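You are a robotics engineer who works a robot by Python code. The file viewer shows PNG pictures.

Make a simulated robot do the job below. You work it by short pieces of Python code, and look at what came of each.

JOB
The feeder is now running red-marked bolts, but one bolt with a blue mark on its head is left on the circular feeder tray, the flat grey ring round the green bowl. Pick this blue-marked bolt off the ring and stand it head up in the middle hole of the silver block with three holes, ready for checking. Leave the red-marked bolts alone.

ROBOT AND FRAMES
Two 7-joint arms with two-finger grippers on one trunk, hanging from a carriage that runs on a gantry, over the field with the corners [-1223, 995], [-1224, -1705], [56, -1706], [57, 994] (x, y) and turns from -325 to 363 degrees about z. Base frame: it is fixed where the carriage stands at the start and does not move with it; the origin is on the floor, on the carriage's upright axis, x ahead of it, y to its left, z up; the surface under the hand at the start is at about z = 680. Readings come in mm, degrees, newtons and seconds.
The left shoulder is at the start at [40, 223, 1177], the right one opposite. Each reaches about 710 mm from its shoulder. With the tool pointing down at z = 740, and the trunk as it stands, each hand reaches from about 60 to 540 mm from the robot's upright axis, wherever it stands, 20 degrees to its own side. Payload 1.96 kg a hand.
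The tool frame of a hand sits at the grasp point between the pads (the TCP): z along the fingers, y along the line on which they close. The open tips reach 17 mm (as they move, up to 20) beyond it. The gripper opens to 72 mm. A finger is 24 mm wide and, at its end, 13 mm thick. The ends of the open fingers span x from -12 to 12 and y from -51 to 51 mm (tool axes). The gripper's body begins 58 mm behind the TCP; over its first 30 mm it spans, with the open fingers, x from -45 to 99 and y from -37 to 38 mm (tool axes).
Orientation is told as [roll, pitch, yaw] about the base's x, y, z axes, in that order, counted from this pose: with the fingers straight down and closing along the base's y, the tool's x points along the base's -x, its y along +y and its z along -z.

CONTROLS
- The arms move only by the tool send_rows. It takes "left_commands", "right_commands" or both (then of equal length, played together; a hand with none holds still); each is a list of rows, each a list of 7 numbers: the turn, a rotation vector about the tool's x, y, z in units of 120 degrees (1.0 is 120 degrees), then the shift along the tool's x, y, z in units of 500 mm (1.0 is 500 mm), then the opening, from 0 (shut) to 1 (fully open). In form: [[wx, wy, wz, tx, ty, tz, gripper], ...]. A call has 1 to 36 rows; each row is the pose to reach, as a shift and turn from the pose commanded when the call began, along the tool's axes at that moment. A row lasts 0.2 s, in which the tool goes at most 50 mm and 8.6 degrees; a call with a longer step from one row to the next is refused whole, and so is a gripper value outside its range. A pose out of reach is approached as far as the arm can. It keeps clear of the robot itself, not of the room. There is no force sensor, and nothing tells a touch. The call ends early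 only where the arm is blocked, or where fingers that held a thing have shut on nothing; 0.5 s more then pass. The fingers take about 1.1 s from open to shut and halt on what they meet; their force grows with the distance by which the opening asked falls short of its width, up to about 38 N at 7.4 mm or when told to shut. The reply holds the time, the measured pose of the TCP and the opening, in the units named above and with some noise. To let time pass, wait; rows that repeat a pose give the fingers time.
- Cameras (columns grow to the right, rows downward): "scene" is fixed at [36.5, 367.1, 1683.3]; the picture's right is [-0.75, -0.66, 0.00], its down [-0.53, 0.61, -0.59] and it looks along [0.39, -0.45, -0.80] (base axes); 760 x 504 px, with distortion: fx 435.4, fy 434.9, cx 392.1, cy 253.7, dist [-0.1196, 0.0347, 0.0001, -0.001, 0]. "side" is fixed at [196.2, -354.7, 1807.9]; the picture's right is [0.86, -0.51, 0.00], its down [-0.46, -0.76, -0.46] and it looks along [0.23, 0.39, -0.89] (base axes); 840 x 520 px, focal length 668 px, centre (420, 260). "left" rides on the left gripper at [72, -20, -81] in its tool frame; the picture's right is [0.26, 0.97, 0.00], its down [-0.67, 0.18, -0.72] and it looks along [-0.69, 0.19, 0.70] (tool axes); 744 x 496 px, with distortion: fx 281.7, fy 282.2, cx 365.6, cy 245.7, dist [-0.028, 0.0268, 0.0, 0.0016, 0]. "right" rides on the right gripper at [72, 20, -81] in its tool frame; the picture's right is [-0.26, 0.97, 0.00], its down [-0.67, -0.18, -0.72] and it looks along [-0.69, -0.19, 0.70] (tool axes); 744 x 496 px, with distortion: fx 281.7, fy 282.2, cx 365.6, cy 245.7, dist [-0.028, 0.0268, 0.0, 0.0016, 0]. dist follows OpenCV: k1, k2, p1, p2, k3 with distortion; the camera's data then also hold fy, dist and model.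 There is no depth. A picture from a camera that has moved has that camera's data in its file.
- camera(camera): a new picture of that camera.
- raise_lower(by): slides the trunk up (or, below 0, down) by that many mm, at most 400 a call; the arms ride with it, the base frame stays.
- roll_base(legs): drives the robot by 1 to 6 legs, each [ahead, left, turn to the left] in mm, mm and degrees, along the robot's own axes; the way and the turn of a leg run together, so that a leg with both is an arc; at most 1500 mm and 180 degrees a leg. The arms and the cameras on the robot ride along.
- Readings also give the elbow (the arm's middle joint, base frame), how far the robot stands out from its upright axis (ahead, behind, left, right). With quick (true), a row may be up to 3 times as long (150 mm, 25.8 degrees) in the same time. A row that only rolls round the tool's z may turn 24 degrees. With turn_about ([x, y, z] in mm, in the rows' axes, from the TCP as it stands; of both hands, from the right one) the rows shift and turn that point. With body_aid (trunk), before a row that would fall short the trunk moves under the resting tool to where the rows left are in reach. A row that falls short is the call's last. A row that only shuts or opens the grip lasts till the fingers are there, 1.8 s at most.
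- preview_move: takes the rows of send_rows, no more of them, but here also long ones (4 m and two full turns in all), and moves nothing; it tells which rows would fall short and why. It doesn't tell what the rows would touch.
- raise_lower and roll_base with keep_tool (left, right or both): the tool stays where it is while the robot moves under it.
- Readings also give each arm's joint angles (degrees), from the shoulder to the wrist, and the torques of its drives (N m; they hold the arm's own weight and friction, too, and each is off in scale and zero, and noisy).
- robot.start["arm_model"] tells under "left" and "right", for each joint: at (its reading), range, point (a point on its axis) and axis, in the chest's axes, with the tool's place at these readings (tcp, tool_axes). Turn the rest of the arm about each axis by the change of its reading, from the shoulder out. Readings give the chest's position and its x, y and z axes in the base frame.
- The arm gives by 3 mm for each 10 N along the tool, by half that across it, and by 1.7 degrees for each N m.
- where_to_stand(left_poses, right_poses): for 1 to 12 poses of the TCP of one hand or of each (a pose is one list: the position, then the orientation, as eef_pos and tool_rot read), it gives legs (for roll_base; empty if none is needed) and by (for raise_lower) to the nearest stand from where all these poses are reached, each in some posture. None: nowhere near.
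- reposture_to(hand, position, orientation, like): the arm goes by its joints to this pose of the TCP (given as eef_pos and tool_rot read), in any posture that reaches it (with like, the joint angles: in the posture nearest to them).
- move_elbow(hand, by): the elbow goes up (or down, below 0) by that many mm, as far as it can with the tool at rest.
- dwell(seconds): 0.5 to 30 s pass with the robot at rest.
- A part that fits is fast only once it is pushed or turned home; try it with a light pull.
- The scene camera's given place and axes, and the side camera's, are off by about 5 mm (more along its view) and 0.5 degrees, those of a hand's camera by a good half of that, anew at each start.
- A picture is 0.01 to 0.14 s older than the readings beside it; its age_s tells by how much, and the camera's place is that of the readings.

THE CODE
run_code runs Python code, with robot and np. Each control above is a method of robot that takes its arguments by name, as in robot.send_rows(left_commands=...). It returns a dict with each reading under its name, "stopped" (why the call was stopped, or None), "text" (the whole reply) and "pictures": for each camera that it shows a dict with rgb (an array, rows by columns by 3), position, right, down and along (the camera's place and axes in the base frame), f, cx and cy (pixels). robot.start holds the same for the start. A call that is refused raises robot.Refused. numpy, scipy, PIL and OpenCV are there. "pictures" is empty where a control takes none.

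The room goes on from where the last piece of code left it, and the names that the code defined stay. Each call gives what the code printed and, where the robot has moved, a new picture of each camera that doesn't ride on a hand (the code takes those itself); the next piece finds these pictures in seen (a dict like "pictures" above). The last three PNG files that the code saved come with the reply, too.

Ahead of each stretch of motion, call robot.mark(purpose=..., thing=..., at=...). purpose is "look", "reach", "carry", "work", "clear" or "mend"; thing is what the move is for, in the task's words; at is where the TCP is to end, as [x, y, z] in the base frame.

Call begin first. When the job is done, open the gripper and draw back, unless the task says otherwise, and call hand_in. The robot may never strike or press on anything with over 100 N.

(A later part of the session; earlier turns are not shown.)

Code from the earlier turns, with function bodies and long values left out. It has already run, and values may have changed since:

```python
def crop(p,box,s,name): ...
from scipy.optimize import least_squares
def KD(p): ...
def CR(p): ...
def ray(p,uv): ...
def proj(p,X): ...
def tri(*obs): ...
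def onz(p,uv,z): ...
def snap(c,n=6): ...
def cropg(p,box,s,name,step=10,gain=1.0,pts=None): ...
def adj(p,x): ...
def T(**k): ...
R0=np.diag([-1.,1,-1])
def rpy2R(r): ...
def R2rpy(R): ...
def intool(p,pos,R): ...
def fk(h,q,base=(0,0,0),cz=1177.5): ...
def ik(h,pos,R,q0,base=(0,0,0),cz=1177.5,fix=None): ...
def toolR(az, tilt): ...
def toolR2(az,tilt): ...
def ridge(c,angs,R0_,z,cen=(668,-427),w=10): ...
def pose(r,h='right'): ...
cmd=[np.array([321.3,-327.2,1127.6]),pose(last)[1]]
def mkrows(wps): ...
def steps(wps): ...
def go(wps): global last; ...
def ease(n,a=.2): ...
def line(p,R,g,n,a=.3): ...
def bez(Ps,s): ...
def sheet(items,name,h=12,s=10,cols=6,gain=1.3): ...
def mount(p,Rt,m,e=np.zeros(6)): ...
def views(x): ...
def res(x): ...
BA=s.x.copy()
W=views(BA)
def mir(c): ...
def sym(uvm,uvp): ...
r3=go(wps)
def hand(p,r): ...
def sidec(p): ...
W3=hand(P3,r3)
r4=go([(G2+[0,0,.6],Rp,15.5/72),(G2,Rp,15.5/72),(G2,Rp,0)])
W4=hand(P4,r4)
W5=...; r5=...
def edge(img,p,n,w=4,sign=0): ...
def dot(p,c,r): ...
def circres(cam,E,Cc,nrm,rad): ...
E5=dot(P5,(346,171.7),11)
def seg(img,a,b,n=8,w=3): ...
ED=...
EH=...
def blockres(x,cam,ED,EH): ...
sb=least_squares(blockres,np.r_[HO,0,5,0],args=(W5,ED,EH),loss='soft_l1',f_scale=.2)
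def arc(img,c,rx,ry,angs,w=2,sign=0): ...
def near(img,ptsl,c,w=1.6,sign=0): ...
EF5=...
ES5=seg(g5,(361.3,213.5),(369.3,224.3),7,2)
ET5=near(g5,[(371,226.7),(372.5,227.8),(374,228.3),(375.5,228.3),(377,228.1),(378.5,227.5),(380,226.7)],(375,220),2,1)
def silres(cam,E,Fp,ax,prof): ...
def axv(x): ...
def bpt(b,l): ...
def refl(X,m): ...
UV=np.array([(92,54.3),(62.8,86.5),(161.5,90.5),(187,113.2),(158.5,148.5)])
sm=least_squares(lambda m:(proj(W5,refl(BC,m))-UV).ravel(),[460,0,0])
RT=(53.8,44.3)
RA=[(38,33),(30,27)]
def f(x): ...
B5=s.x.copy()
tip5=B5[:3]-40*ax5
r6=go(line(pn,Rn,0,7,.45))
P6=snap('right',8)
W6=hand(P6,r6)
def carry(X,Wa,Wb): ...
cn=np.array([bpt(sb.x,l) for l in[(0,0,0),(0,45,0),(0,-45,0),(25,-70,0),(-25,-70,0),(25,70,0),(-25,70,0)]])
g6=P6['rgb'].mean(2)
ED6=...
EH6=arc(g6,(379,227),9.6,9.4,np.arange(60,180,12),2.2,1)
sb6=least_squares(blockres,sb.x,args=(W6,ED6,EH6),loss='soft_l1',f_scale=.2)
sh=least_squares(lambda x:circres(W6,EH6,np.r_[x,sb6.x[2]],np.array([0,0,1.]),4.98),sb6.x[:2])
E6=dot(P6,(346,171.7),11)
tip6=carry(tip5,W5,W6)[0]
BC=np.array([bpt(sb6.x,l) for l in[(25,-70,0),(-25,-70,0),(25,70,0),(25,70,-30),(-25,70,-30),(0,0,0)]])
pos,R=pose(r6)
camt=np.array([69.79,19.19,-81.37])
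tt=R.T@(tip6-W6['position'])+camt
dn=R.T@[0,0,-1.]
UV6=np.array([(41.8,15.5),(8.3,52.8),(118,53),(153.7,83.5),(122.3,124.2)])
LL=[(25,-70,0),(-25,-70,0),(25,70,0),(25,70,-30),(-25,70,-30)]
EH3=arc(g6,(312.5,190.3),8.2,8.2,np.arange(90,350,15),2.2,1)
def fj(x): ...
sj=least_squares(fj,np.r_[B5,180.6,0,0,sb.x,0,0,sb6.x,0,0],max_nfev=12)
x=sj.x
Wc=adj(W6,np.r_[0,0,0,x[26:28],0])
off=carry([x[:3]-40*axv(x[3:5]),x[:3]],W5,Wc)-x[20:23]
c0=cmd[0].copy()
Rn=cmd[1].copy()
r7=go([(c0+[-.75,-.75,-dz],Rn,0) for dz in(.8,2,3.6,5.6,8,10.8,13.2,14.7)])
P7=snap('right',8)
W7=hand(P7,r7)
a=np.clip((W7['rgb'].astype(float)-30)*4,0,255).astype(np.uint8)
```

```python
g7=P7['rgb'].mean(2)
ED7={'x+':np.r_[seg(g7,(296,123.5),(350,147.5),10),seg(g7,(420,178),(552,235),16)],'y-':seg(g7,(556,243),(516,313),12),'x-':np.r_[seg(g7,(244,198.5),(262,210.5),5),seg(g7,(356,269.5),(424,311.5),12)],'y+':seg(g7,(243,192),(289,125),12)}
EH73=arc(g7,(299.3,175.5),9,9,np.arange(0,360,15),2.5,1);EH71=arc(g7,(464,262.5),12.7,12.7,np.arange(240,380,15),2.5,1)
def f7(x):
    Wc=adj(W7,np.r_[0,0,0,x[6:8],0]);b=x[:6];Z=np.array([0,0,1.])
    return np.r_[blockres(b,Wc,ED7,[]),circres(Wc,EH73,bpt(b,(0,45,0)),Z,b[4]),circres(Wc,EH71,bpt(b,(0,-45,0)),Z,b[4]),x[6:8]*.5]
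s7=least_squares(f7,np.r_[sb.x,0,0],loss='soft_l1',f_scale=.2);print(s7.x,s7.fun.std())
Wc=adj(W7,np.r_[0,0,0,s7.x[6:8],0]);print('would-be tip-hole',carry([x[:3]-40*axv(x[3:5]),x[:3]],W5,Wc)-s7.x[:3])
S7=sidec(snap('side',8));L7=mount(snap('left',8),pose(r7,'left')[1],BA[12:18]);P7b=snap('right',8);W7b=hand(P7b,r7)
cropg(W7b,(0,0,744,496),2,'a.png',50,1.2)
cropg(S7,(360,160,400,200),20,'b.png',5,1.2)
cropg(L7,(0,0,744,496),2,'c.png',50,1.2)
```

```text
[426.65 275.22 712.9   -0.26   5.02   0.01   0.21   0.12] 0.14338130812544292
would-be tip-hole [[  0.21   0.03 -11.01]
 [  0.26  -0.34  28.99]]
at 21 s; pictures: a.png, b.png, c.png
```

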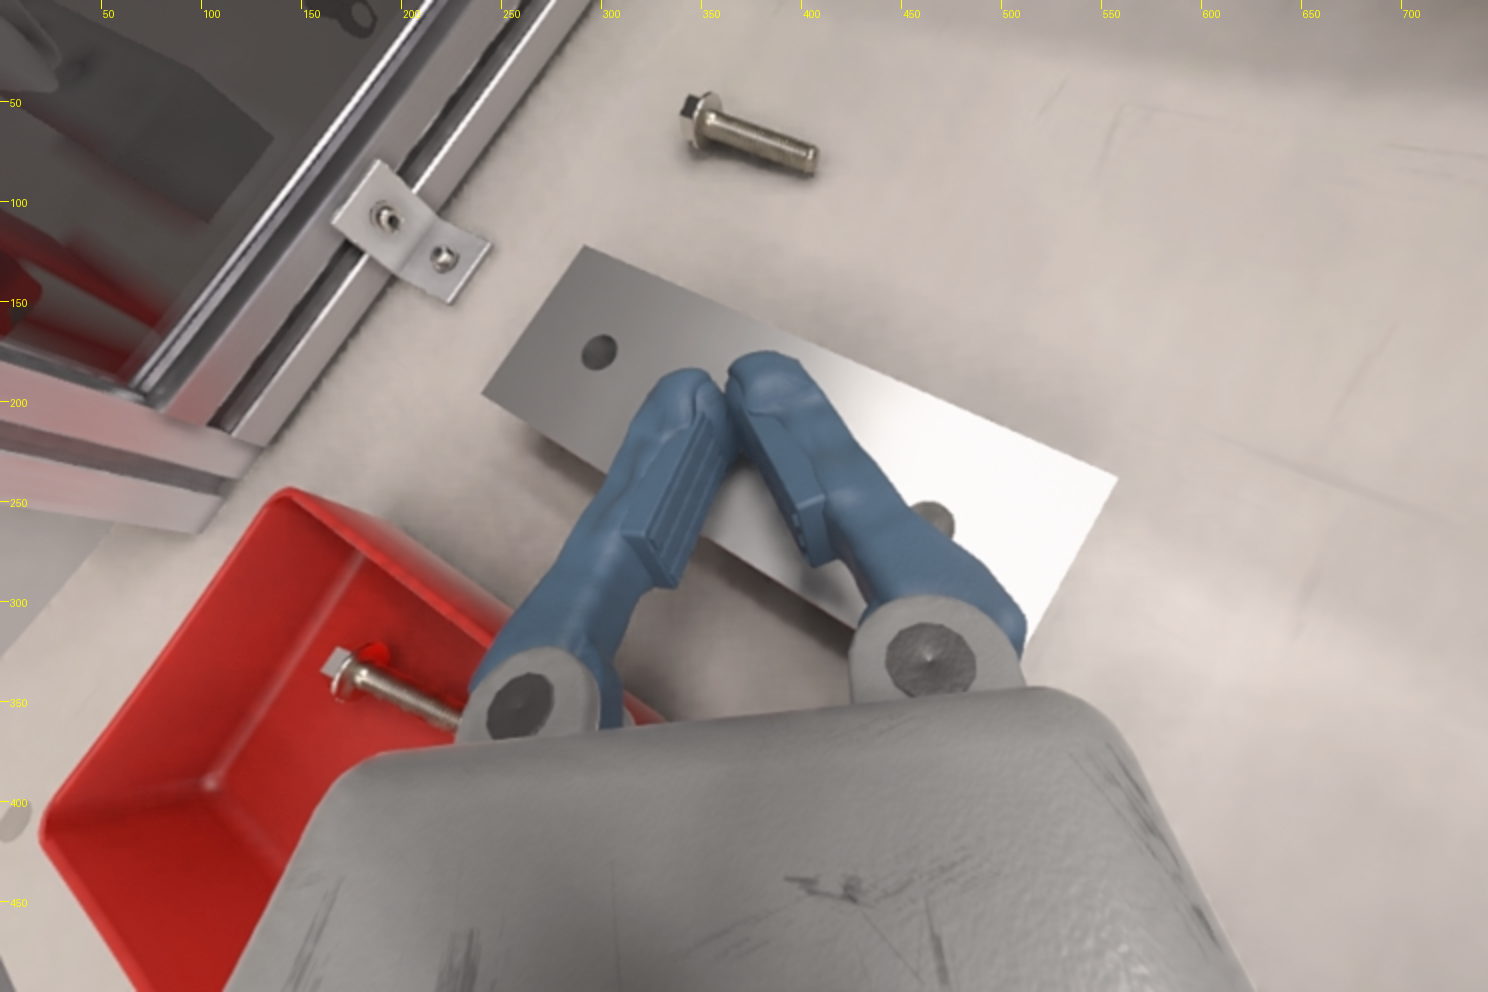

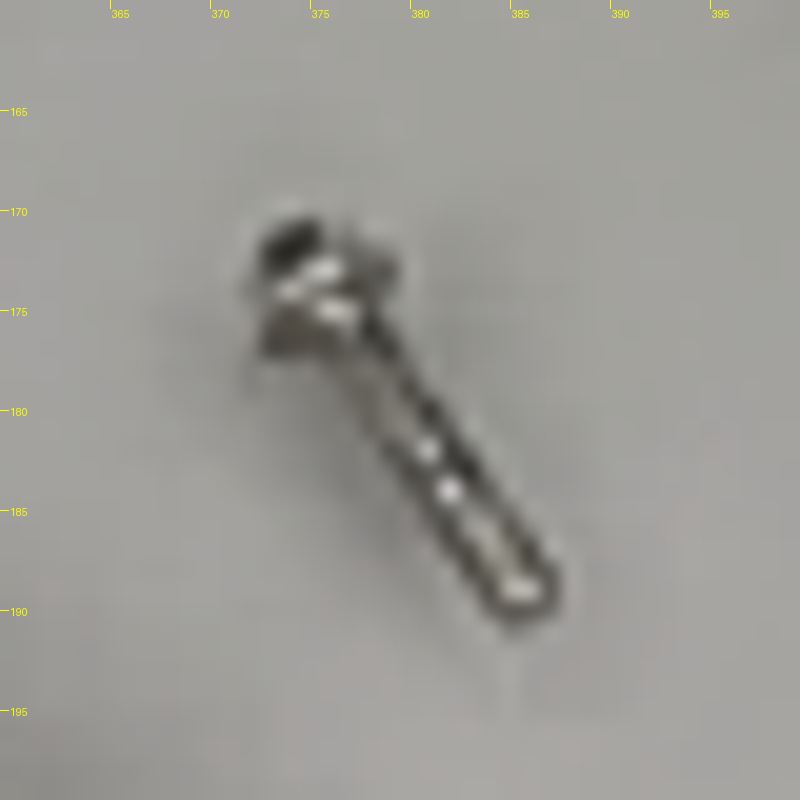

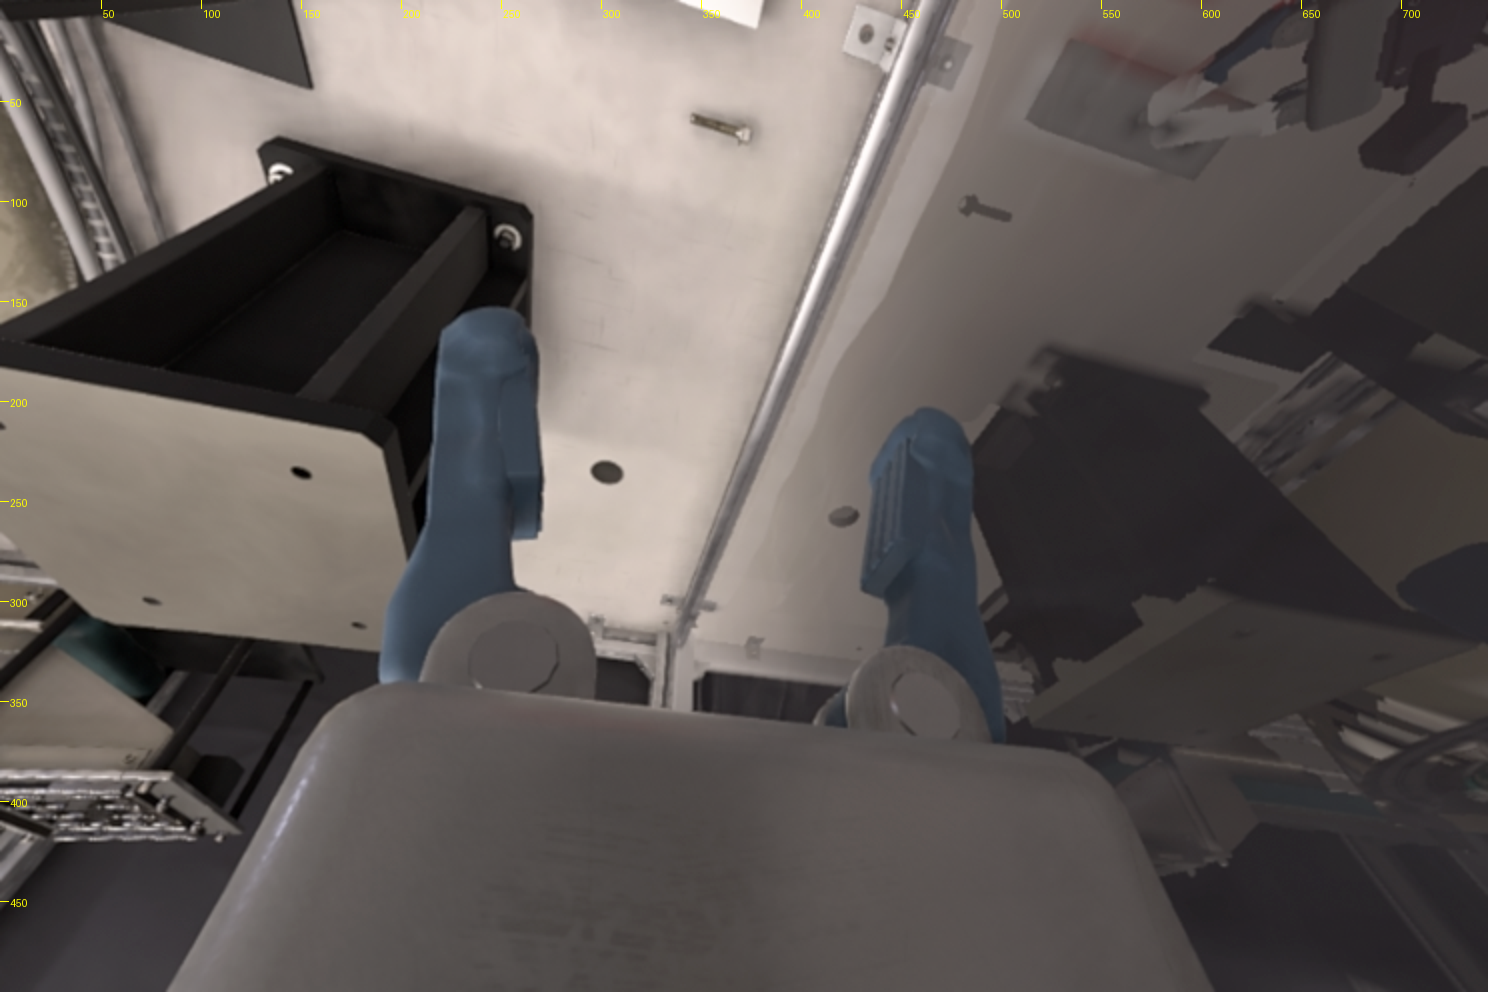

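```python
# anchor the hand picture on the block
BL=np.array([426.8,274.6,710.,-0.2])
Wa=adj(W7b,np.r_[0,0,0,s7.x[6:8],0]);Wa['position']=W7['position']+(BL[:3]-s7.x[:3]);print(W7['position'],W7b['position'])
cropg(Wa,(330,35,420,100),12,'a.png',5,1.2)
cropg(L7,(335,48,385,80),20,'b.png',5,1.0)
print('fl',tri((Wa,(353,59.5)),(L7,(368.7,65.5)),(S7,(376.2,175))),onz(Wa,(353,59.5),688.5),onz(L7,(368.7,65.5),688.5),onz(S7,(376.2,175),688.5))
print('tip',tri((Wa,(406.5,79)),(L7,(345.3,58.7)),(S7,(385.8,189.5))),onz(Wa,(406.5,79),684),onz(L7,(345.3,58.7),684),onz(S7,(385.8,189.5),684))
for uv in[(133,222),(200,125),(290,5)]: print('rail foot',onz(Wa,uv,680))
print('post',onz(Wa,(98,266),680),'bracket',onz(Wa,(226,152),683),onz(Wa,(246,121),683))
cropg(S7,(225,0,425,280),4,'c.png',20,1.6)
```

```text
[400.59 225.1  827.94] [400.59 225.1  827.94]
fl (array([515.74, 349.06, 693.52]), array([1.83, 1.33, 1.23])) [517.99 354.02 688.5 ] [517.4  348.22 688.5 ] [518.36 353.03 688.5 ]
tip (array([517.45, 312.05, 687.79]), array([1.28, 1.26, 0.96])) [519.01 314.31 684.  ] [519.03 311.02 684.  ] [519.03 315.35 684.  ]
rail foot [344.37 448.29 680.  ]
rail foot [433.47 451.69 680.  ]
rail foot [557.01 448.59 680.  ]
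post [304.64 450.32 680.  ] bracket [424.13 407.27 683.  ] [451.08 408.92 683.  ]
at 21 s; pictures: a.png, b.png, c.png
```

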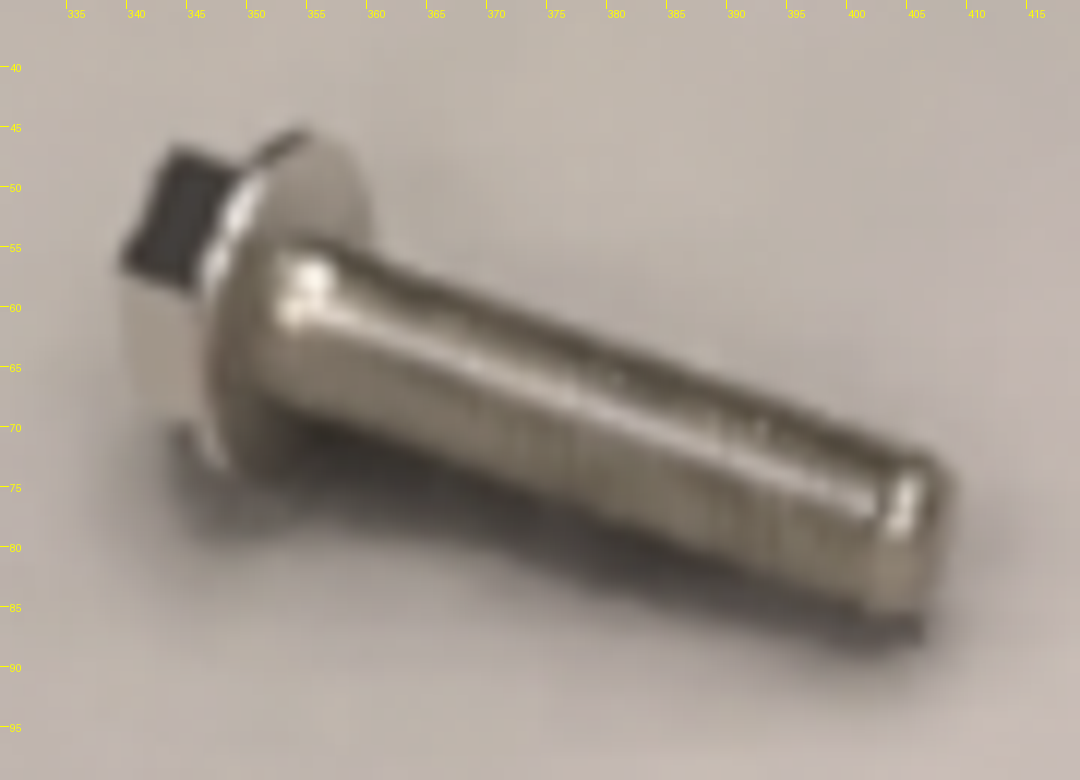

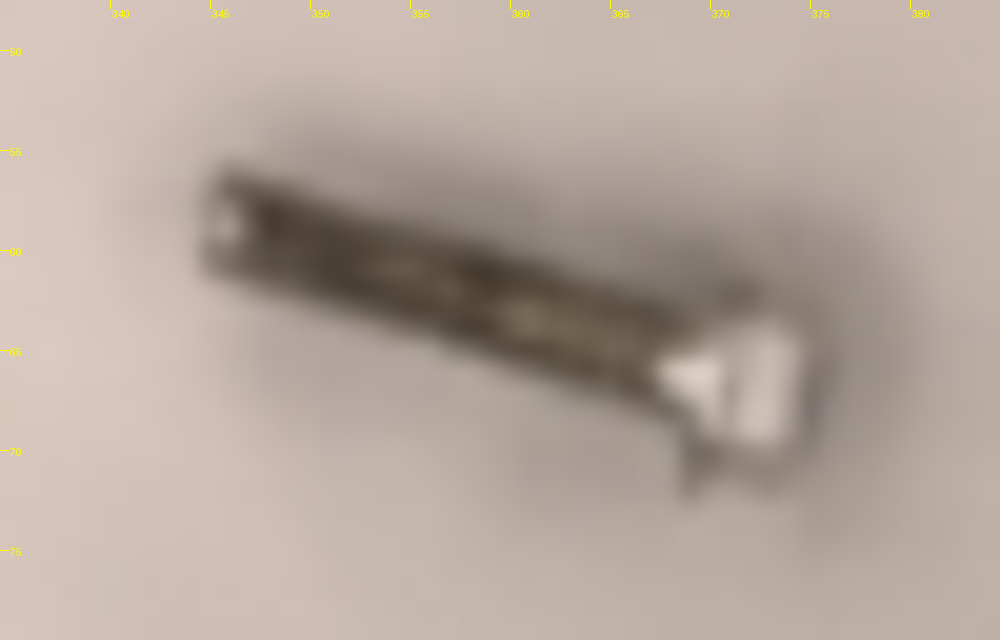

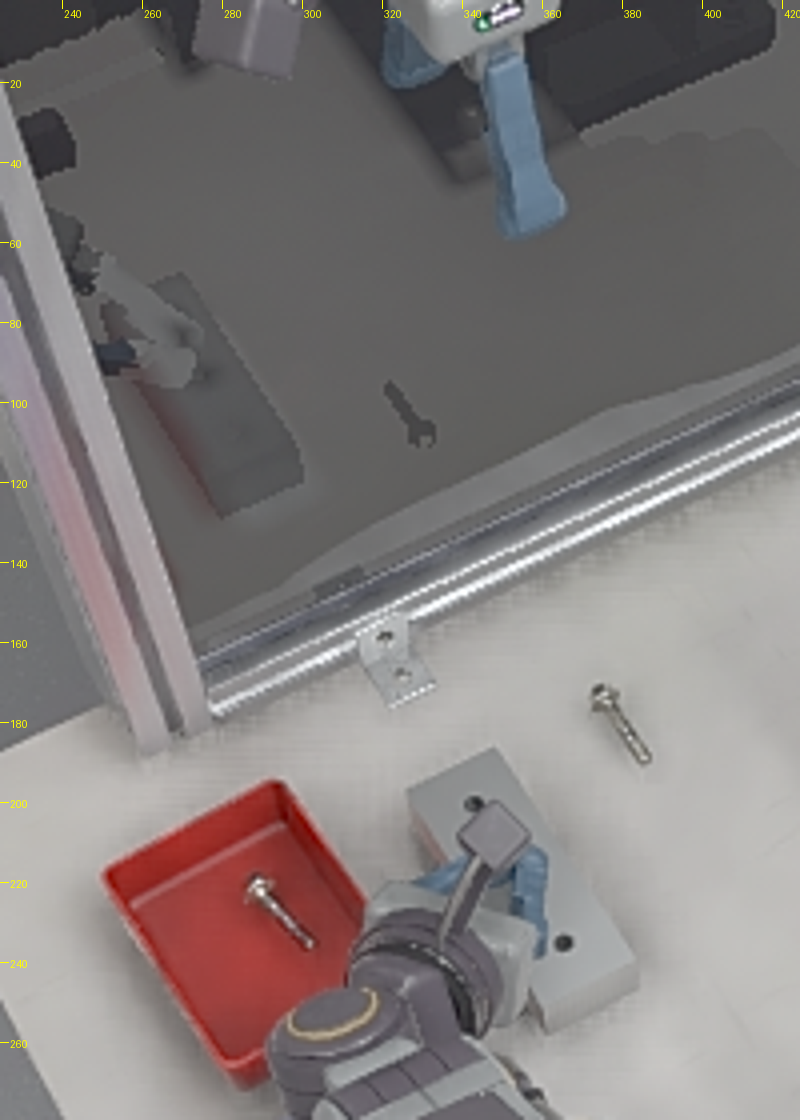

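```python
def boxd(seg,lo,hi): return np.linalg.norm(np.maximum(0,np.maximum(np.array(lo)-seg,seg-np.array(hi))),axis=1).min()
def ikall(h,pos,R,base,cz,seeds):
    out=[]
    for q0 in seeds:
        q,e=ik(h,pos,R,np.array(q0,float),base,cz,fix=(2,q0[2]))
        if e<.5:
            pp=fk(h,q,base,cz)[2];seg=np.r_[np.linspace(pp[3],pp[4],20),np.linspace(pp[4],pp[5],5)]
            out.append((q.round(),pp[3].round(),pp[4].round(),pp[5].round(),round(min(boxd(seg,[345,-85,680],[525,-15,880]),boxd(seg,[385,-15,680],[525,40,880])))))
    return out
for base in[(44.5,107.3,0),(50,0,0)]:
  for cz in(1107,):
    print('BASE',base,cz)
    for o in ikall('left',np.array([518.4,337,699]),toolR(271.5,0),base,cz,[[80,0,j,50,0,-40,-90] for j in(-20,0,20)]): print(' pick',*o)
    for az,al in[(60,78),(75,78),(40,60),(20,60)]:
        Rq=toolR2(az,al);pos=np.array([426.8,274.6,731])-Rq@[7.7,0,9.8]
        for o in ikall('left',pos,Rq,base,cz,[[80,-10,j,80,j5,0,-100] for j,j5 in((-40,40),(-20,60),(0,60),(-20,-60))]): print(' place',az,al,*o)
```

```text
BASE (44.5, 107.3, 0) 1107
 pick [ 89.  -6. -20.  56. -23. -31. -70.] [ 344.  312. 1078.] [484. 349. 931.] [518. 337. 872.] 297
 pick [ 91.   1.  -0.  58.  -0. -33. -89.] [ 346.  334. 1086.] [480. 337. 930.] [518. 337. 872.] 297
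 pick [  89.    8.   20.   56.   23.  -31. -109.] [ 343.  357. 1078.] [485. 324. 931.] [518. 337. 872.] 289
BASE (50, 0, 0) 1107
 pick [ 87.   9. -20.  50. -25. -34. -82.] [ 344.  272. 1068.] [480. 342. 930.] [518. 337. 872.] 292
 pick [  89.   15.   -0.   54.   -0.  -36. -103.] [ 342.  290. 1077.] [479. 327. 928.] [518. 337. 872.] 290
 pick [  87.   21.   20.   51.   23.  -34. -124.] [ 335.  306. 1069.] [486. 315. 929.] [518. 337. 872.] 279
 place 40 60 [ 82. -23.   4.  99.  71.  30. -87.] [ 323.  119. 1046.] [285. 110. 844.] [303. 170. 816.] 117
 place 40 60 [ 82. -23.   4.  99.  71.  30. -87.] [ 323.  119. 1046.] [285. 110. 844.] [303. 170. 816.] 117
 place 40 60 [ 82. -20.   6.  99.  74.  32. -89.] [ 327.  129. 1045.] [287. 109. 845.] [303. 170. 816.] 116
 place 40 60 [ 82. -23.   4.  99.  71.  30. -87.] [ 323.  119. 1046.] [285. 110. 844.] [303. 170. 816.] 117
 place 20 60 [ 77. -23.  -6. 105.  75.  52. -83.] [ 318.  124. 1024.] [255. 154. 831.] [274. 219. 816.] 148
 place 20 60 [ 77. -23.  -6. 105.  75.  52. -83.] [ 318.  124. 1024.] [255. 154. 831.] [274. 219. 816.] 148
 place 20 60 [ 78. -18.  -1. 105.  78.  56. -86.] [ 326.  143. 1027.] [260. 153. 832.] [274. 219. 816.] 150
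 place 20 60 [ 77. -23.  -6. 105.  75.  52. -83.] [ 318.  124. 1024.] [255. 154. 831.] [274. 219. 816.] 148
at 21 s; pictures: none, as the robot has not moved
```

```python
base=(44.5,107.3,.1);cz=1107.4
for az,th,p in[(271.5,30,[518,280,699]),(271.5,30,[500,260,699]),(250,30,[500,250,699]),(290,30,[515,275,699])]:
    for o in ikall('left',np.array(p,float),toolR(az,th),base,cz,[[80,0,j,50,0,-40,-90] for j in(-40,-20,0,20,40)]): print(' regrip',az,th,*o)
for az,al in[(-12,54),(-5,54),(0,54),(5,54),(-5,62),(0,62)]:
    Rq=toolR2(az,al);pos=np.array([426.8,274.6,731])-Rq@[7.7,0,9.8]
    for o in ikall('left',pos,Rq,base,cz,[[80,-10,j,100,j5,40,-120] for j,j5 in((-20,30),(0,40),(20,60))]): print(' place',az,al,*o)
for p in([385,150,750],[375,130,760],[390,135,760]):
  for az in(38,25):
    for o in ikall('right',np.array(p,float),toolR2(az,62.5),base,cz,[[68,-14,j,100,-13,49,112] for j in(20,40)]): print(' right',p,az,*o)
```

```text
regrip 271.5 30 [ 70.   8. -18.  20. -61. -29. -49.] [317. 374. 996.] [489. 415. 890.] [516. 366. 849.] 326
 regrip 271.5 30 [ 71.   8. -17.  22. -60. -29. -50.] [319. 373. 999.] [488. 415. 890.] [516. 366. 849.] 326
 regrip 271.5 30 [ 80.  10.   0.  43. -39. -35. -74.] [ 333.  375. 1037.] [476. 403. 893.] [516. 366. 849.] 326
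 regrip 271.5 30 [ 83.  16.  20.  51. -14. -39. -97.] [ 332.  393. 1049.] [471. 387. 898.] [516. 366. 849.] 326
 regrip 271.5 30 [  80.   21.   40.   51.   11.  -40. -118.] [ 326.  406. 1043.] [477. 374. 906.] [516. 366. 849.] 326
 regrip 271.5 30 [ 76.  -4. -40.  38. -66.  -6. -44.] [ 333.  331. 1025.] [491. 386. 906.] [498. 346. 849.] 306
 regrip 271.5 30 [ 82.   0. -20.  48. -54. -19. -60.] [ 338.  342. 1045.] [477. 389. 900.] [498. 346. 849.] 306
 regrip 271.5 30 [ 86.   7.   0.  56. -35. -28. -79.] [ 340.  364. 1061.] [464. 382. 898.] [498. 346. 849.] 306
 regrip 271.5 30 [ 86.  15.  20.  61. -12. -33. -98.] [ 336.  390. 1065.] [460. 370. 902.] [498. 346. 849.] 306
 regrip 271.5 30 [  82.   22.   40.   61.   11.  -33. -117.] [ 327.  411. 1053.] [464. 360. 908.] [498. 346. 849.] 306
 regrip 250 30 [ 71.   6.   2.  24. -47. -52. -80.] [320. 358. 998.] [489. 378. 881.] [529. 331. 849.] 291
 regrip 250 30 [ 71.   6.   2.  24. -47. -52. -80.] [320. 358. 998.] [489. 378. 881.] [529. 331. 849.] 291
 regrip 250 30 [ 71.   6.   2.  24. -47. -52. -80.] [321. 358. 998.] [489. 377. 881.] [530. 331. 849.] 291
 regrip 250 30 [  80.    9.   19.   43.  -13.  -51. -111.] [ 334.  364. 1037.] [484. 353. 896.] [530. 331. 849.] 291
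 regrip 250 30 [  78.   12.   39.   42.   19.  -51. -138.] [ 332.  368. 1032.] [491. 331. 907.] [530. 331. 849.] 291
 regrip 290 30 [ 81.  -7. -39.  52. -59.   3. -36.] [ 338.  316. 1045.] [477. 387. 910.] [485. 356. 849.] 316
 regrip 290 30 [ 86.  -0. -19.  57. -47.  -9. -51.] [ 342.  339. 1062.] [464. 391. 905.] [485. 356. 849.] 316
 regrip 290 30 [ 89.   9.   1.  63. -31. -17. -68.] [ 341.  371. 1073.] [454. 387. 902.] [485. 356. 849.] 316
 regrip 290 30 [ 88.  18.  20.  66. -11. -21. -85.] [ 333.  402. 1072.] [450. 380. 904.] [485. 356. 849.] 316
 regrip 290 30 [  83.   26.   40.   66.    8.  -22. -101.] [ 322.  428. 1057.] [452. 374. 907.] [485. 356. 849.] 316
 place -12 54 [  93.  -11.   -7.  114.  -21.   74. -195.] [ 342.  285. 1095.] [303. 319. 896.] [278. 306. 832.] 287
 place -12 54 [  93.  -22.   -6.  114.   13.   74. -157.] [ 328.  237. 1092.] [292. 276. 893.] [278. 306. 832.] 249
 place -12 54 [  93.  -21.   -6.  114.   12.   74. -158.] [ 329.  238. 1092.] [293. 277. 893.] [278. 306. 832.] 250
 place -5 54 [  89.  -23.    3.  111.   50.   68. -124.] [ 323.  227. 1076.] [271. 235. 877.] [275. 288. 832.] 222
 place -5 54 [  89.  -23.    3.  111.   50.   68. -124.] [ 323.  227. 1076.] [271. 235. 877.] [275. 288. 832.] 222
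 place -5 54 [  93.   -4.   11.  114.   22.   74. -168.] [ 345.  308. 1093.] [296. 272. 896.] [275. 288. 832.] 249
 place 0 54 [  88.  -23.    7.  110.   60.   63. -116.] [ 322.  226. 1070.] [265. 219. 872.] [274. 275. 832.] 213
 place 0 54 [  88.  -23.    7.  110.   60.   63. -116.] [ 322.  226. 1070.] [265. 219. 872.] [274. 275. 832.] 213
 place 0 54 [  89.   -6.   19.  110.   55.   71. -140.] [ 342.  294. 1075.] [285. 232. 886.] [274. 275. 832.] 217
 place 5 54 [  87.  -23.   10.  108.   66.   58. -111.] [ 320.  224. 1067.] [263. 205. 871.] [275. 261. 832.] 204
 place 5 54 [  87.  -23.   10.  108.   66.   58. -111.] [ 320.  224. 1067.] [263. 205. 871.] [275. 261. 832.] 204
 place 5 54 [  86.  -13.   19.  107.   69.   64. -121.] [ 334.  264. 1065.] [273. 208. 876.] [275. 261. 832.] 201
 place -5 62 [  80.   -0.   -5.  105.  -67.   84. -244.] [ 336.  332. 1036.] [275. 350. 840.] [262. 289. 810.] 278
 place -5 62 [  77.  -12.   14.  102.   84.   79. -109.] [ 325.  269. 1024.] [256. 225. 836.] [263. 289. 810.] 225
 place -5 62 [  80.   -5.   19.  105.   70.   83. -129.] [ 334.  297. 1037.] [271. 234. 852.] [262. 289. 810.] 225
 place 0 62 [  76.    0.   29.  101.   84.   84. -124.] [ 330.  317. 1019.] [273. 218. 848.] [262. 275. 810.] 210
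 place 0 62 [  76.    0.   29.  101.   84.   84. -125.] [ 330.  318. 1019.] [274. 218. 848.] [262. 275. 810.] 210
 place 0 62 [  75.    0.   29.  101.   84.   84. -125.] [ 330.  319. 1019.] [274. 218. 848.] [262. 275. 810.] 210
 right [385, 150, 750] 38 [ 79.  -4.  23. 101. -45.  62.  97.] [ 335.  -88. 1034.] [282.  -8. 852.] [264.  55. 830.] 53
 right [385, 150, 750] 38 [ 66.  11.  40. 101. -47.  54.  72.] [ 314. -145.  984.] [262. -14. 834.] [264.  55. 830.] 63
 right [385, 150, 750] 25 [ 76.  -5.  31. 101. -32.  77. 109.] [ 330.  -78. 1024.] [269.  25. 857.] [246.  85. 830.] 64
 right [385, 150, 750] 25 [ 62.   4.  40.  97. -59.  68.  68.] [ 305. -115.  965.] [241.  16. 820.] [246.  85. 830.] 71
 right [375, 130, 760] 38 [ 79.  -1.  20. 106. -58.  63.  86.] [ 336. -101. 1032.] [268. -32. 851.] [254.  35. 840.] 62
 right [375, 130, 760] 38 [ 65.  16.  40. 107. -54.  52.  63.] [ 308. -168.  980.] [246. -33. 838.] [254.  35. 840.] 75
 right [375, 130, 760] 25 [ 78.  -6.  23. 105. -51.  80.  97.] [ 332.  -76. 1030.] [258.   1. 853.] [236.  65. 840.] 70
 right [375, 130, 760] 25 [ 59.   7.  40. 102. -73.  66.  52.] [ 297. -131.  955.] [218.   1. 818.] [236.  65. 840.] 79
 right [390, 135, 760] 38 [ 81.  -0.  23. 104. -49.  61.  93.] [ 338. -104. 1041.] [284. -25. 858.] [269.  40. 840.] 52
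 right [390, 135, 760] 38 [ 70.  12.  37. 105. -48.  54.  74.] [ 321. -154. 1000.] [268. -29. 845.] [269.  40. 840.] 62
 right [390, 135, 760] 25 [ 80.  -4.  28. 105. -34.  77. 109.] [ 336.  -85. 1038.] [274.  10. 866.] [251.  70. 840.] 62
 right [390, 135, 760] 25 [ 64.   7.  40. 101. -62.  67.  65.] [ 309. -129.  972.] [243.   2. 828.] [251.  70. 840.] 71
at 21 s; pictures: none, as the robot has not moved
```

```python
cz2=1027.4
for o in ikall('left',np.array([518.4,339,699]),toolR2(271.5,6),base,cz2,[[90,0,j,60,0,-40,90] for j in(-10,0,10)]): print(' L pick',*o)
for o in ikall('left',np.array([384,133,699]),toolR2(210,6),base,cz2,[[100,-20,j,90,0,-20,70] for j in(-35,-25,-15)]): print(' L set',*o)
for p in([386,134,699],[403,144,765]):
  for o in ikall('right',np.array(p,float),toolR(210,29),base,cz2,[[100,-20,j,50,0,-70,150] for j in(25,35,45,55)]): print(' R pick',*o)
for p in([386,134,699],[400,148,765]):
  for o in ikall('right',np.array(p,float),toolR(225,29),base,cz2,[[100,-20,j,50,0,-70,150] for j in(25,35,45,55)]): print(' R pick45',*o)
for p in([386,120,699],):
  for o in ikall('right',np.array(p,float),toolR(240,29),base,cz2,[[100,-20,j,50,0,-70,150] for j in(25,35,45,55)]): print(' R pick60',*o)
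for al in(55,63):
    Rq=toolR2(38,al);pos=np.array([426.8,274.6,731])-Rq@[7.7,0,9.8]
    for o in ikall('right',pos,Rq,base,cz2,[[80,-14,j,80,0,50,120] for j in(40,50)]): print(' R place',al,*o)
sc=adj(snap('scene'),BA[0:6]);cropg(sc,(310,220,450,420),6,'a.png',10,1.4)
cropg(W['side'],(280,190,480,400),5,'b.png',10,1.3,proj(W['side'],[[398,141,688],[363,121,684]]))
```

```text
L pick [107.   0. -10.  72. -19. -34.  99.] [ 341.  336. 1077.] [480. 368. 928.] [518. 357. 871.] 317
 L pick [108.   5.  -1.  73.  -7. -35.  91.] [ 340.  352. 1080.] [478. 363. 928.] [518. 357. 871.] 317
 L pick [107.   9.   8.  73.   5. -35.  82.] [ 338.  368. 1079.] [479. 357. 928.] [518. 357. 871.] 317
 L set [118. -23.  18.  96.   1. -23.  58.] [ 305.  221. 1117.] [381. 159. 936.] [400. 142. 871.] 102
 L set [118. -23.  18.  96.   1. -23.  58.] [ 305.  221. 1117.] [381. 159. 936.] [400. 142. 871.] 102
 L set [118. -23.  18.  96.   1. -23.  58.] [ 305.  221. 1117.] [381. 159. 936.] [400. 142. 871.] 102
 R place 55 [ 97. -23.  47.  88.  26.  45. 157.] [ 317.    6. 1035.] [306. 156. 895.] [305. 180. 830.] 117
 R place 55 [ 92. -18.  52.  88.  26.  47. 148.] [ 326.  -12. 1018.] [311. 150. 892.] [305. 180. 830.] 103
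 R place 63 [ 93. -23.  43.  89.  16.  55. 152.] [ 318.    4. 1021.] [303. 143. 870.] [296. 172. 807.] 103
 R place 63 [ 82. -12.  52.  89.   5.  58. 123.] [331. -41. 977.] [312. 122. 853.] [296. 172. 807.] 65
at 21 s; pictures: a.png, b.png
```

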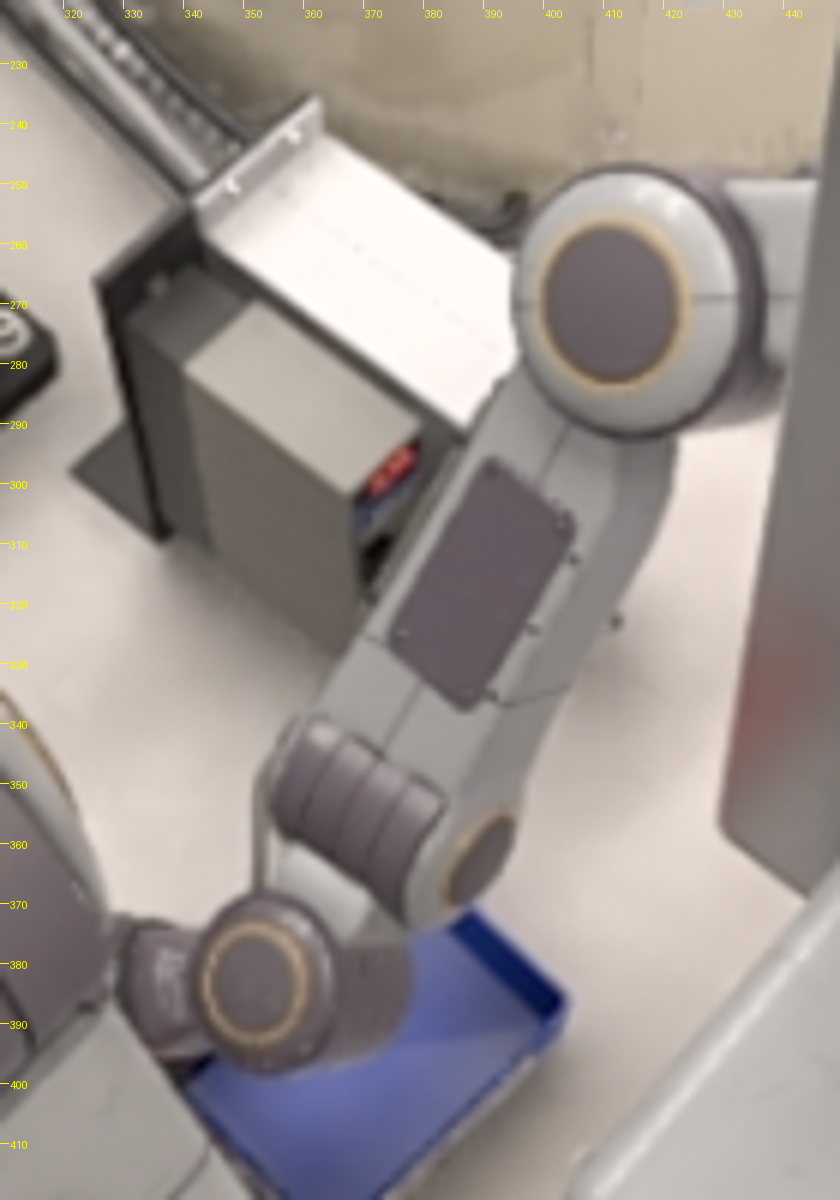

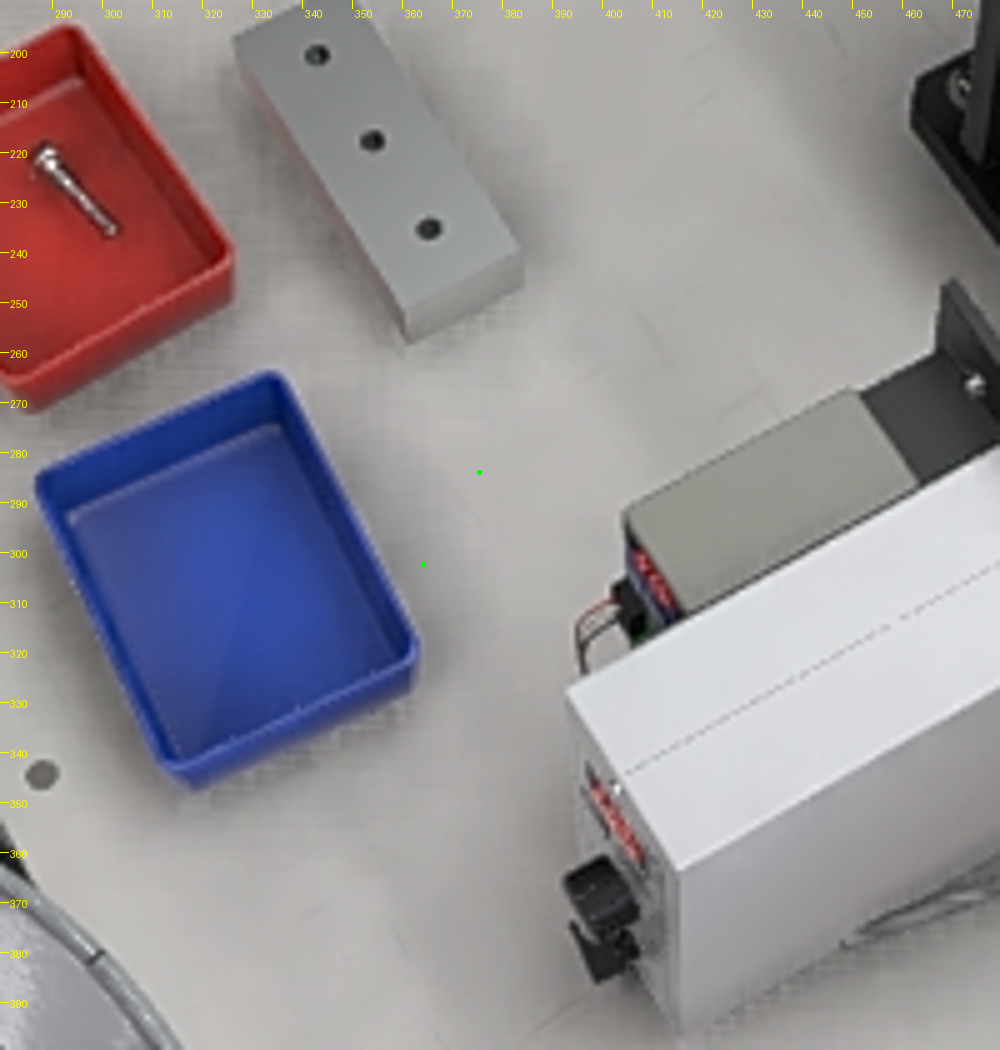

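```python
sh_=dict(W['side']);sh_['position']=W['side']['position']-np.array([44.5,107.3,-70])
print('head corner',tri((W['side'],(163,133)),(sh_,(203,62))),tri((W['side'],(67,168)),(sh_,(131,91))))
def rep(tag,pos,R,b,cz,seeds):
    seen_=[]
    for o in ikall('right',np.array(pos,float),R,b,cz,seeds):
        if not any(np.abs(o[0]-s_).max()<4 for s_ in seen_): seen_.append(o[0]);print('  ',tag,o[0],'elb',o[1],'j5',o[2],'box',o[4])
for b,cz_ in[((54,125,45),1107),((54,190,30),1107),((54,290,15),1107),((54,400,0),1107)]:
    print(b,cz_)
    rep('pick',[518.4,337,699],toolR(271.5,-4),b,cz_,[[90,-10,j,50,0,-40,120] for j in(10,25)])
    rep('regrip',[495,250,699],toolR(271.5,29),b,cz_,[[90,-10,j,50,0,-60,120] for j in(0,15)])
    for az,al in[(40,58),(55,58),(68,58)]:
        Rq=toolR2(az,al);rep(f'place{az}',np.array([426.8,274.6,735])-Rq@[7.7,0,9.8],Rq,b,cz_,[[80,-10,j,100,0,60,120] for j in(10,25,40)])
```

```text
head corner (array([ 191.81, -108.88, 1540.14]), array([0.02, 0.02])) (array([ 140.86,  -88.58, 1521.87]), array([0.43, 0.43]))
(54, 125, 45) 1107
   pick [ 91.  -0.  10.  59.   8. -29. 130.] elb [ 420.  185. 1086.] j5 [493. 299. 931.] box 238
   pick [ 89.   5.  25.  57.  24. -27. 115.] elb [ 431.  172. 1076.] j5 [491. 307. 932.] box 230
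   regrip [ 86. -12.  -0.  54.  28. -53. 126.] elb [ 379.  213. 1061.] j5 [448. 324. 903.] box 246
   regrip [ 80.  -9.  14.  42.  55. -49. 104.] elb [ 380.  205. 1035.] j5 [441. 344. 896.] box 226
   place40 [ 73.   9.  11. 106. -84.  89.  85.] elb [ 433.  141. 1006.] j5 [346. 117. 821.] box 84
   place40 [ 81.  17.  24. 113. -17.  87. 136.] elb [ 460.  123. 1044.] j5 [354. 151. 870.] box 109
   place40 [ 78.  20.  40. 113.  33.  87. 172.] elb [ 461.  115. 1034.] j5 [337. 186. 886.] box 134
   place55 [ 90. -10.   9. 114.  34.  82. 205.] elb [ 387.  211. 1078.] j5 [326. 181. 884.] box 115
   place55 [ 68.  30.  25. 110. -74.  60.  68.] elb [470.  57. 997.] j5 [358.  78. 825.] box 31
   place55 [ 86. -12.  12. 112.  56.  81. 226.] elb [ 375.  216. 1063.] j5 [304. 186. 872.] box 115
   place68 [ 72.  39.  25. 111. -60.  43.  71.] elb [ 485.   24. 1018.] j5 [389.  63. 840.] box 14
(54, 190, 30) 1107
   pick [ 89. -10.  10.  53.   8. -33. 123.] elb [ 396.  188. 1075.] j5 [488. 299. 928.] box 236
   pick [ 86.  -6.  25.  50.  26. -31. 108.] elb [ 403.  177. 1065.] j5 [485. 309. 930.] box 228
   regrip [ 83. -22.  -2.  48.  33. -54. 116.] elb [ 357.  218. 1048.] j5 [443. 331. 898.] box 244
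   regrip [ 74. -20.   7.  31.  57. -53.  94.] elb [ 349.  212. 1014.] j5 [437. 349. 889.] box 221
   place40 [ 86.   1.  10. 113. -32.  82. 134.] elb [ 424.  146. 1063.] j5 [350. 145. 871.] box 109
   place40 [ 86.  -2.  24. 112.  38.  81. 192.] elb [ 413.  164. 1066.] j5 [316. 201. 888.] box 155
   place40 [ 84.  -5.  26. 110.  56.  81. 210.] elb [ 402.  176. 1056.] j5 [300. 213. 882.] box 155
   place55 [ 79.  15.   8. 109. -70.  57.  84.] elb [ 442.   84. 1031.] j5 [363.  82. 840.] box 43
   place55 [ 72.  30.  25. 110. -61.  49.  72.] elb [ 443.   21. 1010.] j5 [350.  77. 836.] box 23
   place55 [ 65.  37.  37. 111. -55.  45.  65.] elb [435. -14. 994.] j5 [342.  76. 834.] box 16
   place68 [ 82.  20.   7. 107. -63.  40.  84.] elb [ 451.   62. 1046.] j5 [390.  66. 849.] box 25
   place68 [ 76.  35.  24. 109. -50.  32.  73.] elb [ 450.   -2. 1030.] j5 [380.  62. 848.] box 11
   place68 [ 68.  45.  40. 110. -41.  28.  66.] elb [ 437.  -43. 1012.] j5 [373.  61. 847.] box 1
(54, 290, 15) 1107
   pick [ 90. -14.  10.  55.   8. -33. 113.] elb [ 376.  215. 1079.] j5 [485. 306. 929.] box 253
   pick [ 87.  -9.  24.  52.  25. -30.  98.] elb [ 382.  202. 1069.] j5 [484. 315. 931.] box 245
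   regrip [ 80. -23.   7.  44.  50. -44.  93.] elb [ 346.  246. 1040.] j5 [445. 355. 895.] box 263
   regrip [ 74. -22.  14.  32.  64. -40.  79.] elb [ 339.  244. 1017.] j5 [448. 366. 893.] box 250
   place40 [ 77.  16.   9. 110. -73.  57.  79.] elb [ 398.   82. 1022.] j5 [313. 104. 836.] box 73
   place40 [ 70.  29.  25. 111. -65.  50.  68.] elb [ 384.   26. 1004.] j5 [299. 103. 833.] box 63
   place40 [ 65.  36.  34. 112. -60.  46.  63.] elb [370.   0. 992.] j5 [293. 104. 832.] box 63
   place55 [ 81.  24.  10. 108. -62.  36.  79.] elb [ 401.   46. 1042.] j5 [339.  79. 848.] box 47
   place55 [ 76.  36.  23. 110. -51.  31.  71.] elb [ 386.    1. 1030.] j5 [331.  79. 847.] box 46
   place55 [ 67.  45.  40. 111. -41.  26.  64.] elb [ 361.  -38. 1012.] j5 [324.  79. 847.] box 53
   place68 [ 85.  22.   4. 104. -60.  22.  82.] elb [ 406.   54. 1059.] j5 [370.  65. 856.] box 26
   place68 [ 79.  40.  25. 106. -41.  14.  71.] elb [ 384.  -16. 1044.] j5 [359.  65. 857.] box 26
   place68 [ 72.  48.  40. 107. -30.  11.  64.] elb [ 362.  -47. 1028.] j5 [355.  66. 857.] box 30
(54, 400, 0) 1107
   pick [ 87. -15.  10.  50.   8. -37.  98.] elb [ 343.  251. 1068.] j5 [478. 314. 927.] box 269
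   pick [ 84. -12.  25.  46.  27. -35.  81.] elb [ 343.  241. 1058.] j5 [480. 326. 929.] box 266
   regrip [ 75. -23.  11.  33.  59. -36.  70.] elb [ 317.  284. 1019.] j5 [453. 372. 893.] box 288
   place40 [ 83.  26.  10. 106. -58.  33.  83.] elb [ 324.   66. 1050.] j5 [289. 110. 852.] box 108
   place40 [ 78.  38.  25. 107. -47.  27.  74.] elb [ 295.   25. 1037.] j5 [281. 112. 851.] box 113
   place40 [ 71.  46.  37. 108. -39.  24.  69.] elb [ 270.    2. 1023.] j5 [276. 114. 851.] box 117
   place55 [ 86.  30.  10. 100. -52.  13.  82.] elb [ 320.   52. 1062.] j5 [315.  87. 859.] box 82
   place55 [ 81.  41.  25. 102. -39.   8.  74.] elb [ 292.   15. 1051.] j5 [309.  90. 860.] box 88
   place55 [ 74.  49.  40. 103. -28.   4.  67.] elb [ 266.   -8. 1036.] j5 [305.  92. 860.] box 94
   place68 [ 87.  30.  10.  93. -49.  -3.  81.] elb [ 321.   52. 1066.] j5 [342.  74. 863.] box 55
   place68 [ 85.  37.  20.  94. -39.  -7.  75.] elb [ 304.   28. 1061.] j5 [338.  77. 864.] box 60
   place68 [ 78.  47.  37.  96. -24. -11.  67.] elb [ 277.   -0. 1046.] j5 [336.  81. 866.] box 64
at 21 s; pictures: none, as the robot has not moved
```

```python
for p in([205,255,-220],[215,250,-200],[220,250,-170],[230,250,-150],[200,270,-200]):
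    for o in ikall('left',np.array(p,float),R0,(0,0,0),0,[[160,0,j,130,0,-30,0] for j in(15,)]): print('stow',p,*o[:4])
for b,cz_ in[((52,350,10),1107),((52,330,13),1107)]:
    print(b,cz_)
    rep('pick',[518.4,337,699],toolR(271.5,-2),b,cz_,[[90,-10,j,50,0,-40,120] for j in(10,25)])
    rep('set',[430,145,699],toolR(215,-2),b,cz_,[[90,-10,j,50,0,-60,120] for j in(0,15,30)])
    rep('regrip',[430,145,699],toolR(215,29),b,cz_,[[90,-10,j,50,0,-60,120] for j in(-5,5,15)])
    rep('regrip',[430,145,699],toolR(230,29),b,cz_,[[90,-10,j,50,0,-60,120] for j in(-5,5,15)])
    for az,al in[(28,55),(28,63),(35,55),(35,63),(42,55),(42,63)]:
        Rq=toolR2(az,al);rep(f'place{az},{al}',np.array([426.8,274.6,735])-Rq@[7.7,0,9.8],Rq,b,cz_,[[80,-10,j,100,0,60,120] for j in(10,25,40)])
```

```text
(52, 350, 10) 1107
   pick [ 91. -12.  10.  58.   9. -32. 106.] elb [ 369.  242. 1084.] j5 [484. 318. 930.] box 271
   pick [ 88.  -7.  25.  55.  27. -30.  91.] elb [ 374.  226. 1074.] j5 [485. 328. 932.] box 264
   set [105.  12.   0. 103.   2.  -0. 144.] elb [ 389.  130. 1144.] j5 [423. 140. 941.] box 102
   set [103.  25.  15. 102.  18.   1. 134.] elb [ 384.   77. 1133.] j5 [425. 140. 941.] box 102
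   set [ 98.  35.  29. 101.  32.   4. 125.] elb [ 373.   39. 1113.] j5 [428. 138. 941.] box 101
   regrip [ 94.  -3.  -3.  77.  10. -44. 152.] elb [ 385.  196. 1100.] j5 [475. 204. 914.] box 153
   regrip [ 94.   1.   4.  76.  22. -43. 144.] elb [ 388.  182. 1097.] j5 [475. 211. 913.] box 153
   regrip [ 92.   6.  14.  73.  37. -41. 134.] elb [ 390.  165. 1090.] j5 [479. 219. 912.] box 153
   regrip [ 95.  -8.  -5.  80.  12. -39. 141.] elb [ 379.  218. 1103.] j5 [461. 224. 914.] box 169
   regrip [ 95.  -3.   4.  79.  26. -37. 132.] elb [ 385.  199. 1101.] j5 [462. 231. 912.] box 169
   regrip [ 93.   3.  15.  76.  41. -34. 123.] elb [ 389.  178. 1092.] j5 [465. 238. 911.] box 169
   place28,55 [ 78.  19.  10. 113. -71.  61.  82.] elb [ 377.   98. 1029.] j5 [291. 134. 846.] box 107
   place28,55 [ 71.  32.  25. 114. -64.  55.  70.] elb [ 355.   46. 1010.] j5 [277. 134. 841.] box 96
   place28,55 [ 93. -23.  -4. 118.   7.  80. 194.] elb [ 351.  278. 1090.] j5 [308. 231. 895.] box 188
   place28,63 [ 83. -12.   9. 111.  52.  91. 220.] elb [ 364.  240. 1047.] j5 [282. 248. 858.] box 189
   place28,63 [ 76.  -7.  18. 106.  84.  95. 240.] elb [ 363.  217. 1018.] j5 [270. 259. 839.] box 189
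   place35,55 [ 80.  24.  10. 113. -66.  52.  81.] elb [ 376.   79. 1038.] j5 [298. 119. 851.] box 95
   place35,55 [ 73.  37.  25. 114. -56.  46.  71.] elb [ 352.   28. 1021.] j5 [288. 120. 849.] box 91
   place35,55 [ 76.  33.  20. 114. -59.  47.  74.] elb [ 361.   43. 1027.] j5 [291. 119. 849.] box 91
   place35,63 [ 75. -14.   6. 106.  84.  97. 249.] elb [ 353.  242. 1017.] j5 [269. 243. 829.] box 168
   place35,63 [ 65.  34.  25. 108. -72.  41.  62.] elb [342.  36. 992.] j5 [267. 114. 816.] box 88
   place42,55 [ 82.  27.  10. 112. -61.  42.  80.] elb [ 374.   63. 1047.] j5 [308. 106. 857.] box 85
   place42,55 [ 76.  40.  25. 113. -50.  37.  72.] elb [ 349.   14. 1032.] j5 [299. 107. 855.] box 85
   place42,55 [ 67.  49.  40. 114. -41.  33.  65.] elb [ 321.  -16. 1016.] j5 [293. 108. 854.] box 90
   place42,63 [ 68.  38.  25. 107. -64.  32.  65.] elb [ 340.   19. 1005.] j5 [281.  99. 824.] box 84
   place42,63 [ 60.  47.  40. 109. -55.  27.  59.] elb [313. -11. 993.] j5 [275. 101. 825.] box 82
(52, 330, 13) 1107
   pick [ 91. -12.  10.  59.   9. -31. 109.] elb [ 376.  236. 1086.] j5 [485. 317. 931.] box 269
   pick [ 89.  -7.  25.  56.  27. -29.  94.] elb [ 382.  220. 1076.] j5 [485. 326. 933.] box 261
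   set [105.  11.   0. 105.   2.   2. 147.] elb [ 400.  129. 1145.] j5 [426. 140. 941.] box 102
   set [103.  25.  15. 105.  19.   4. 137.] elb [ 397.   73. 1134.] j5 [427. 140. 941.] box 101
   set [ 97.  36.  30. 103.  33.   6. 129.] elb [ 387.   31. 1111.] j5 [431. 138. 941.] box 101
   regrip [ 95.  -2.  -2.  79.  11. -43. 154.] elb [ 395.  188. 1104.] j5 [477. 203. 915.] box 153
   regrip [ 93.   7.  15.  76.  36. -40. 138.] elb [ 400.  157. 1094.] j5 [480. 216. 913.] box 153
   regrip [ 96.  -8.  -5.  83.  11. -38. 145.] elb [ 386.  214. 1106.] j5 [462. 222. 915.] box 169
   regrip [ 95.  -3.   4.  81.  24. -37. 136.] elb [ 393.  195. 1104.] j5 [463. 228. 914.] box 169
   regrip [ 94.   2.  12.  80.  36. -34. 129.] elb [ 397.  178. 1099.] j5 [465. 234. 912.] box 169
   place28,55 [ 90. -17.   8. 117.  42.  80. 216.] elb [ 364.  257. 1079.] j5 [291. 248. 886.] box 188
   place28,55 [ 69.  30.  25. 114. -70.  59.  68.] elb [ 371.   53. 1002.] j5 [280. 134. 836.] box 88
   place28,55 [ 88. -19.   9. 116.  51.  79. 225.] elb [ 359.  262. 1072.] j5 [283. 253. 881.] box 188
   place28,63 [ 85. -10.  10. 114.  33.  91. 200.] elb [ 376.  227. 1058.] j5 [296. 232. 869.] box 189
   place28,63 [ 75.  -2.  24. 107.  82.  96. 232.] elb [ 376.  195. 1016.] j5 [277. 257. 846.] box 189
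   place35,55 [ 78.  22.  10. 113. -70.  56.  80.] elb [ 389.   85. 1031.] j5 [302. 118. 847.] box 90
   place35,55 [ 72.  35.  25. 114. -61.  50.  70.] elb [ 369.   32. 1014.] j5 [290. 118. 844.] box 82
   place35,63 [ 78. -12.  10. 108.  74.  95. 238.] elb [ 364.  235. 1027.] j5 [275. 240. 841.] box 168
   place35,63 [ 76.  -9.  13. 107.  84.  97. 244.] elb [ 365.  224. 1017.] j5 [273. 242. 835.] box 168
   place42,55 [ 80.  26.  10. 113. -64.  46.  79.] elb [ 389.   67. 1041.] j5 [312. 105. 853.] box 79
   place42,55 [ 74.  39.  25. 114. -54.  41.  71.] elb [ 366.   16. 1026.] j5 [302. 105. 851.] box 76
   place42,55 [ 65.  48.  40. 115. -45.  37.  64.] elb [ 340.  -17. 1009.] j5 [296. 106. 850.] box 81
   place42,63 [ 66.  37.  25. 108. -68.  35.  63.] elb [357.  21. 997.] j5 [284.  97. 820.] box 73
at 21 s; pictures: none, as the robot has not moved
```

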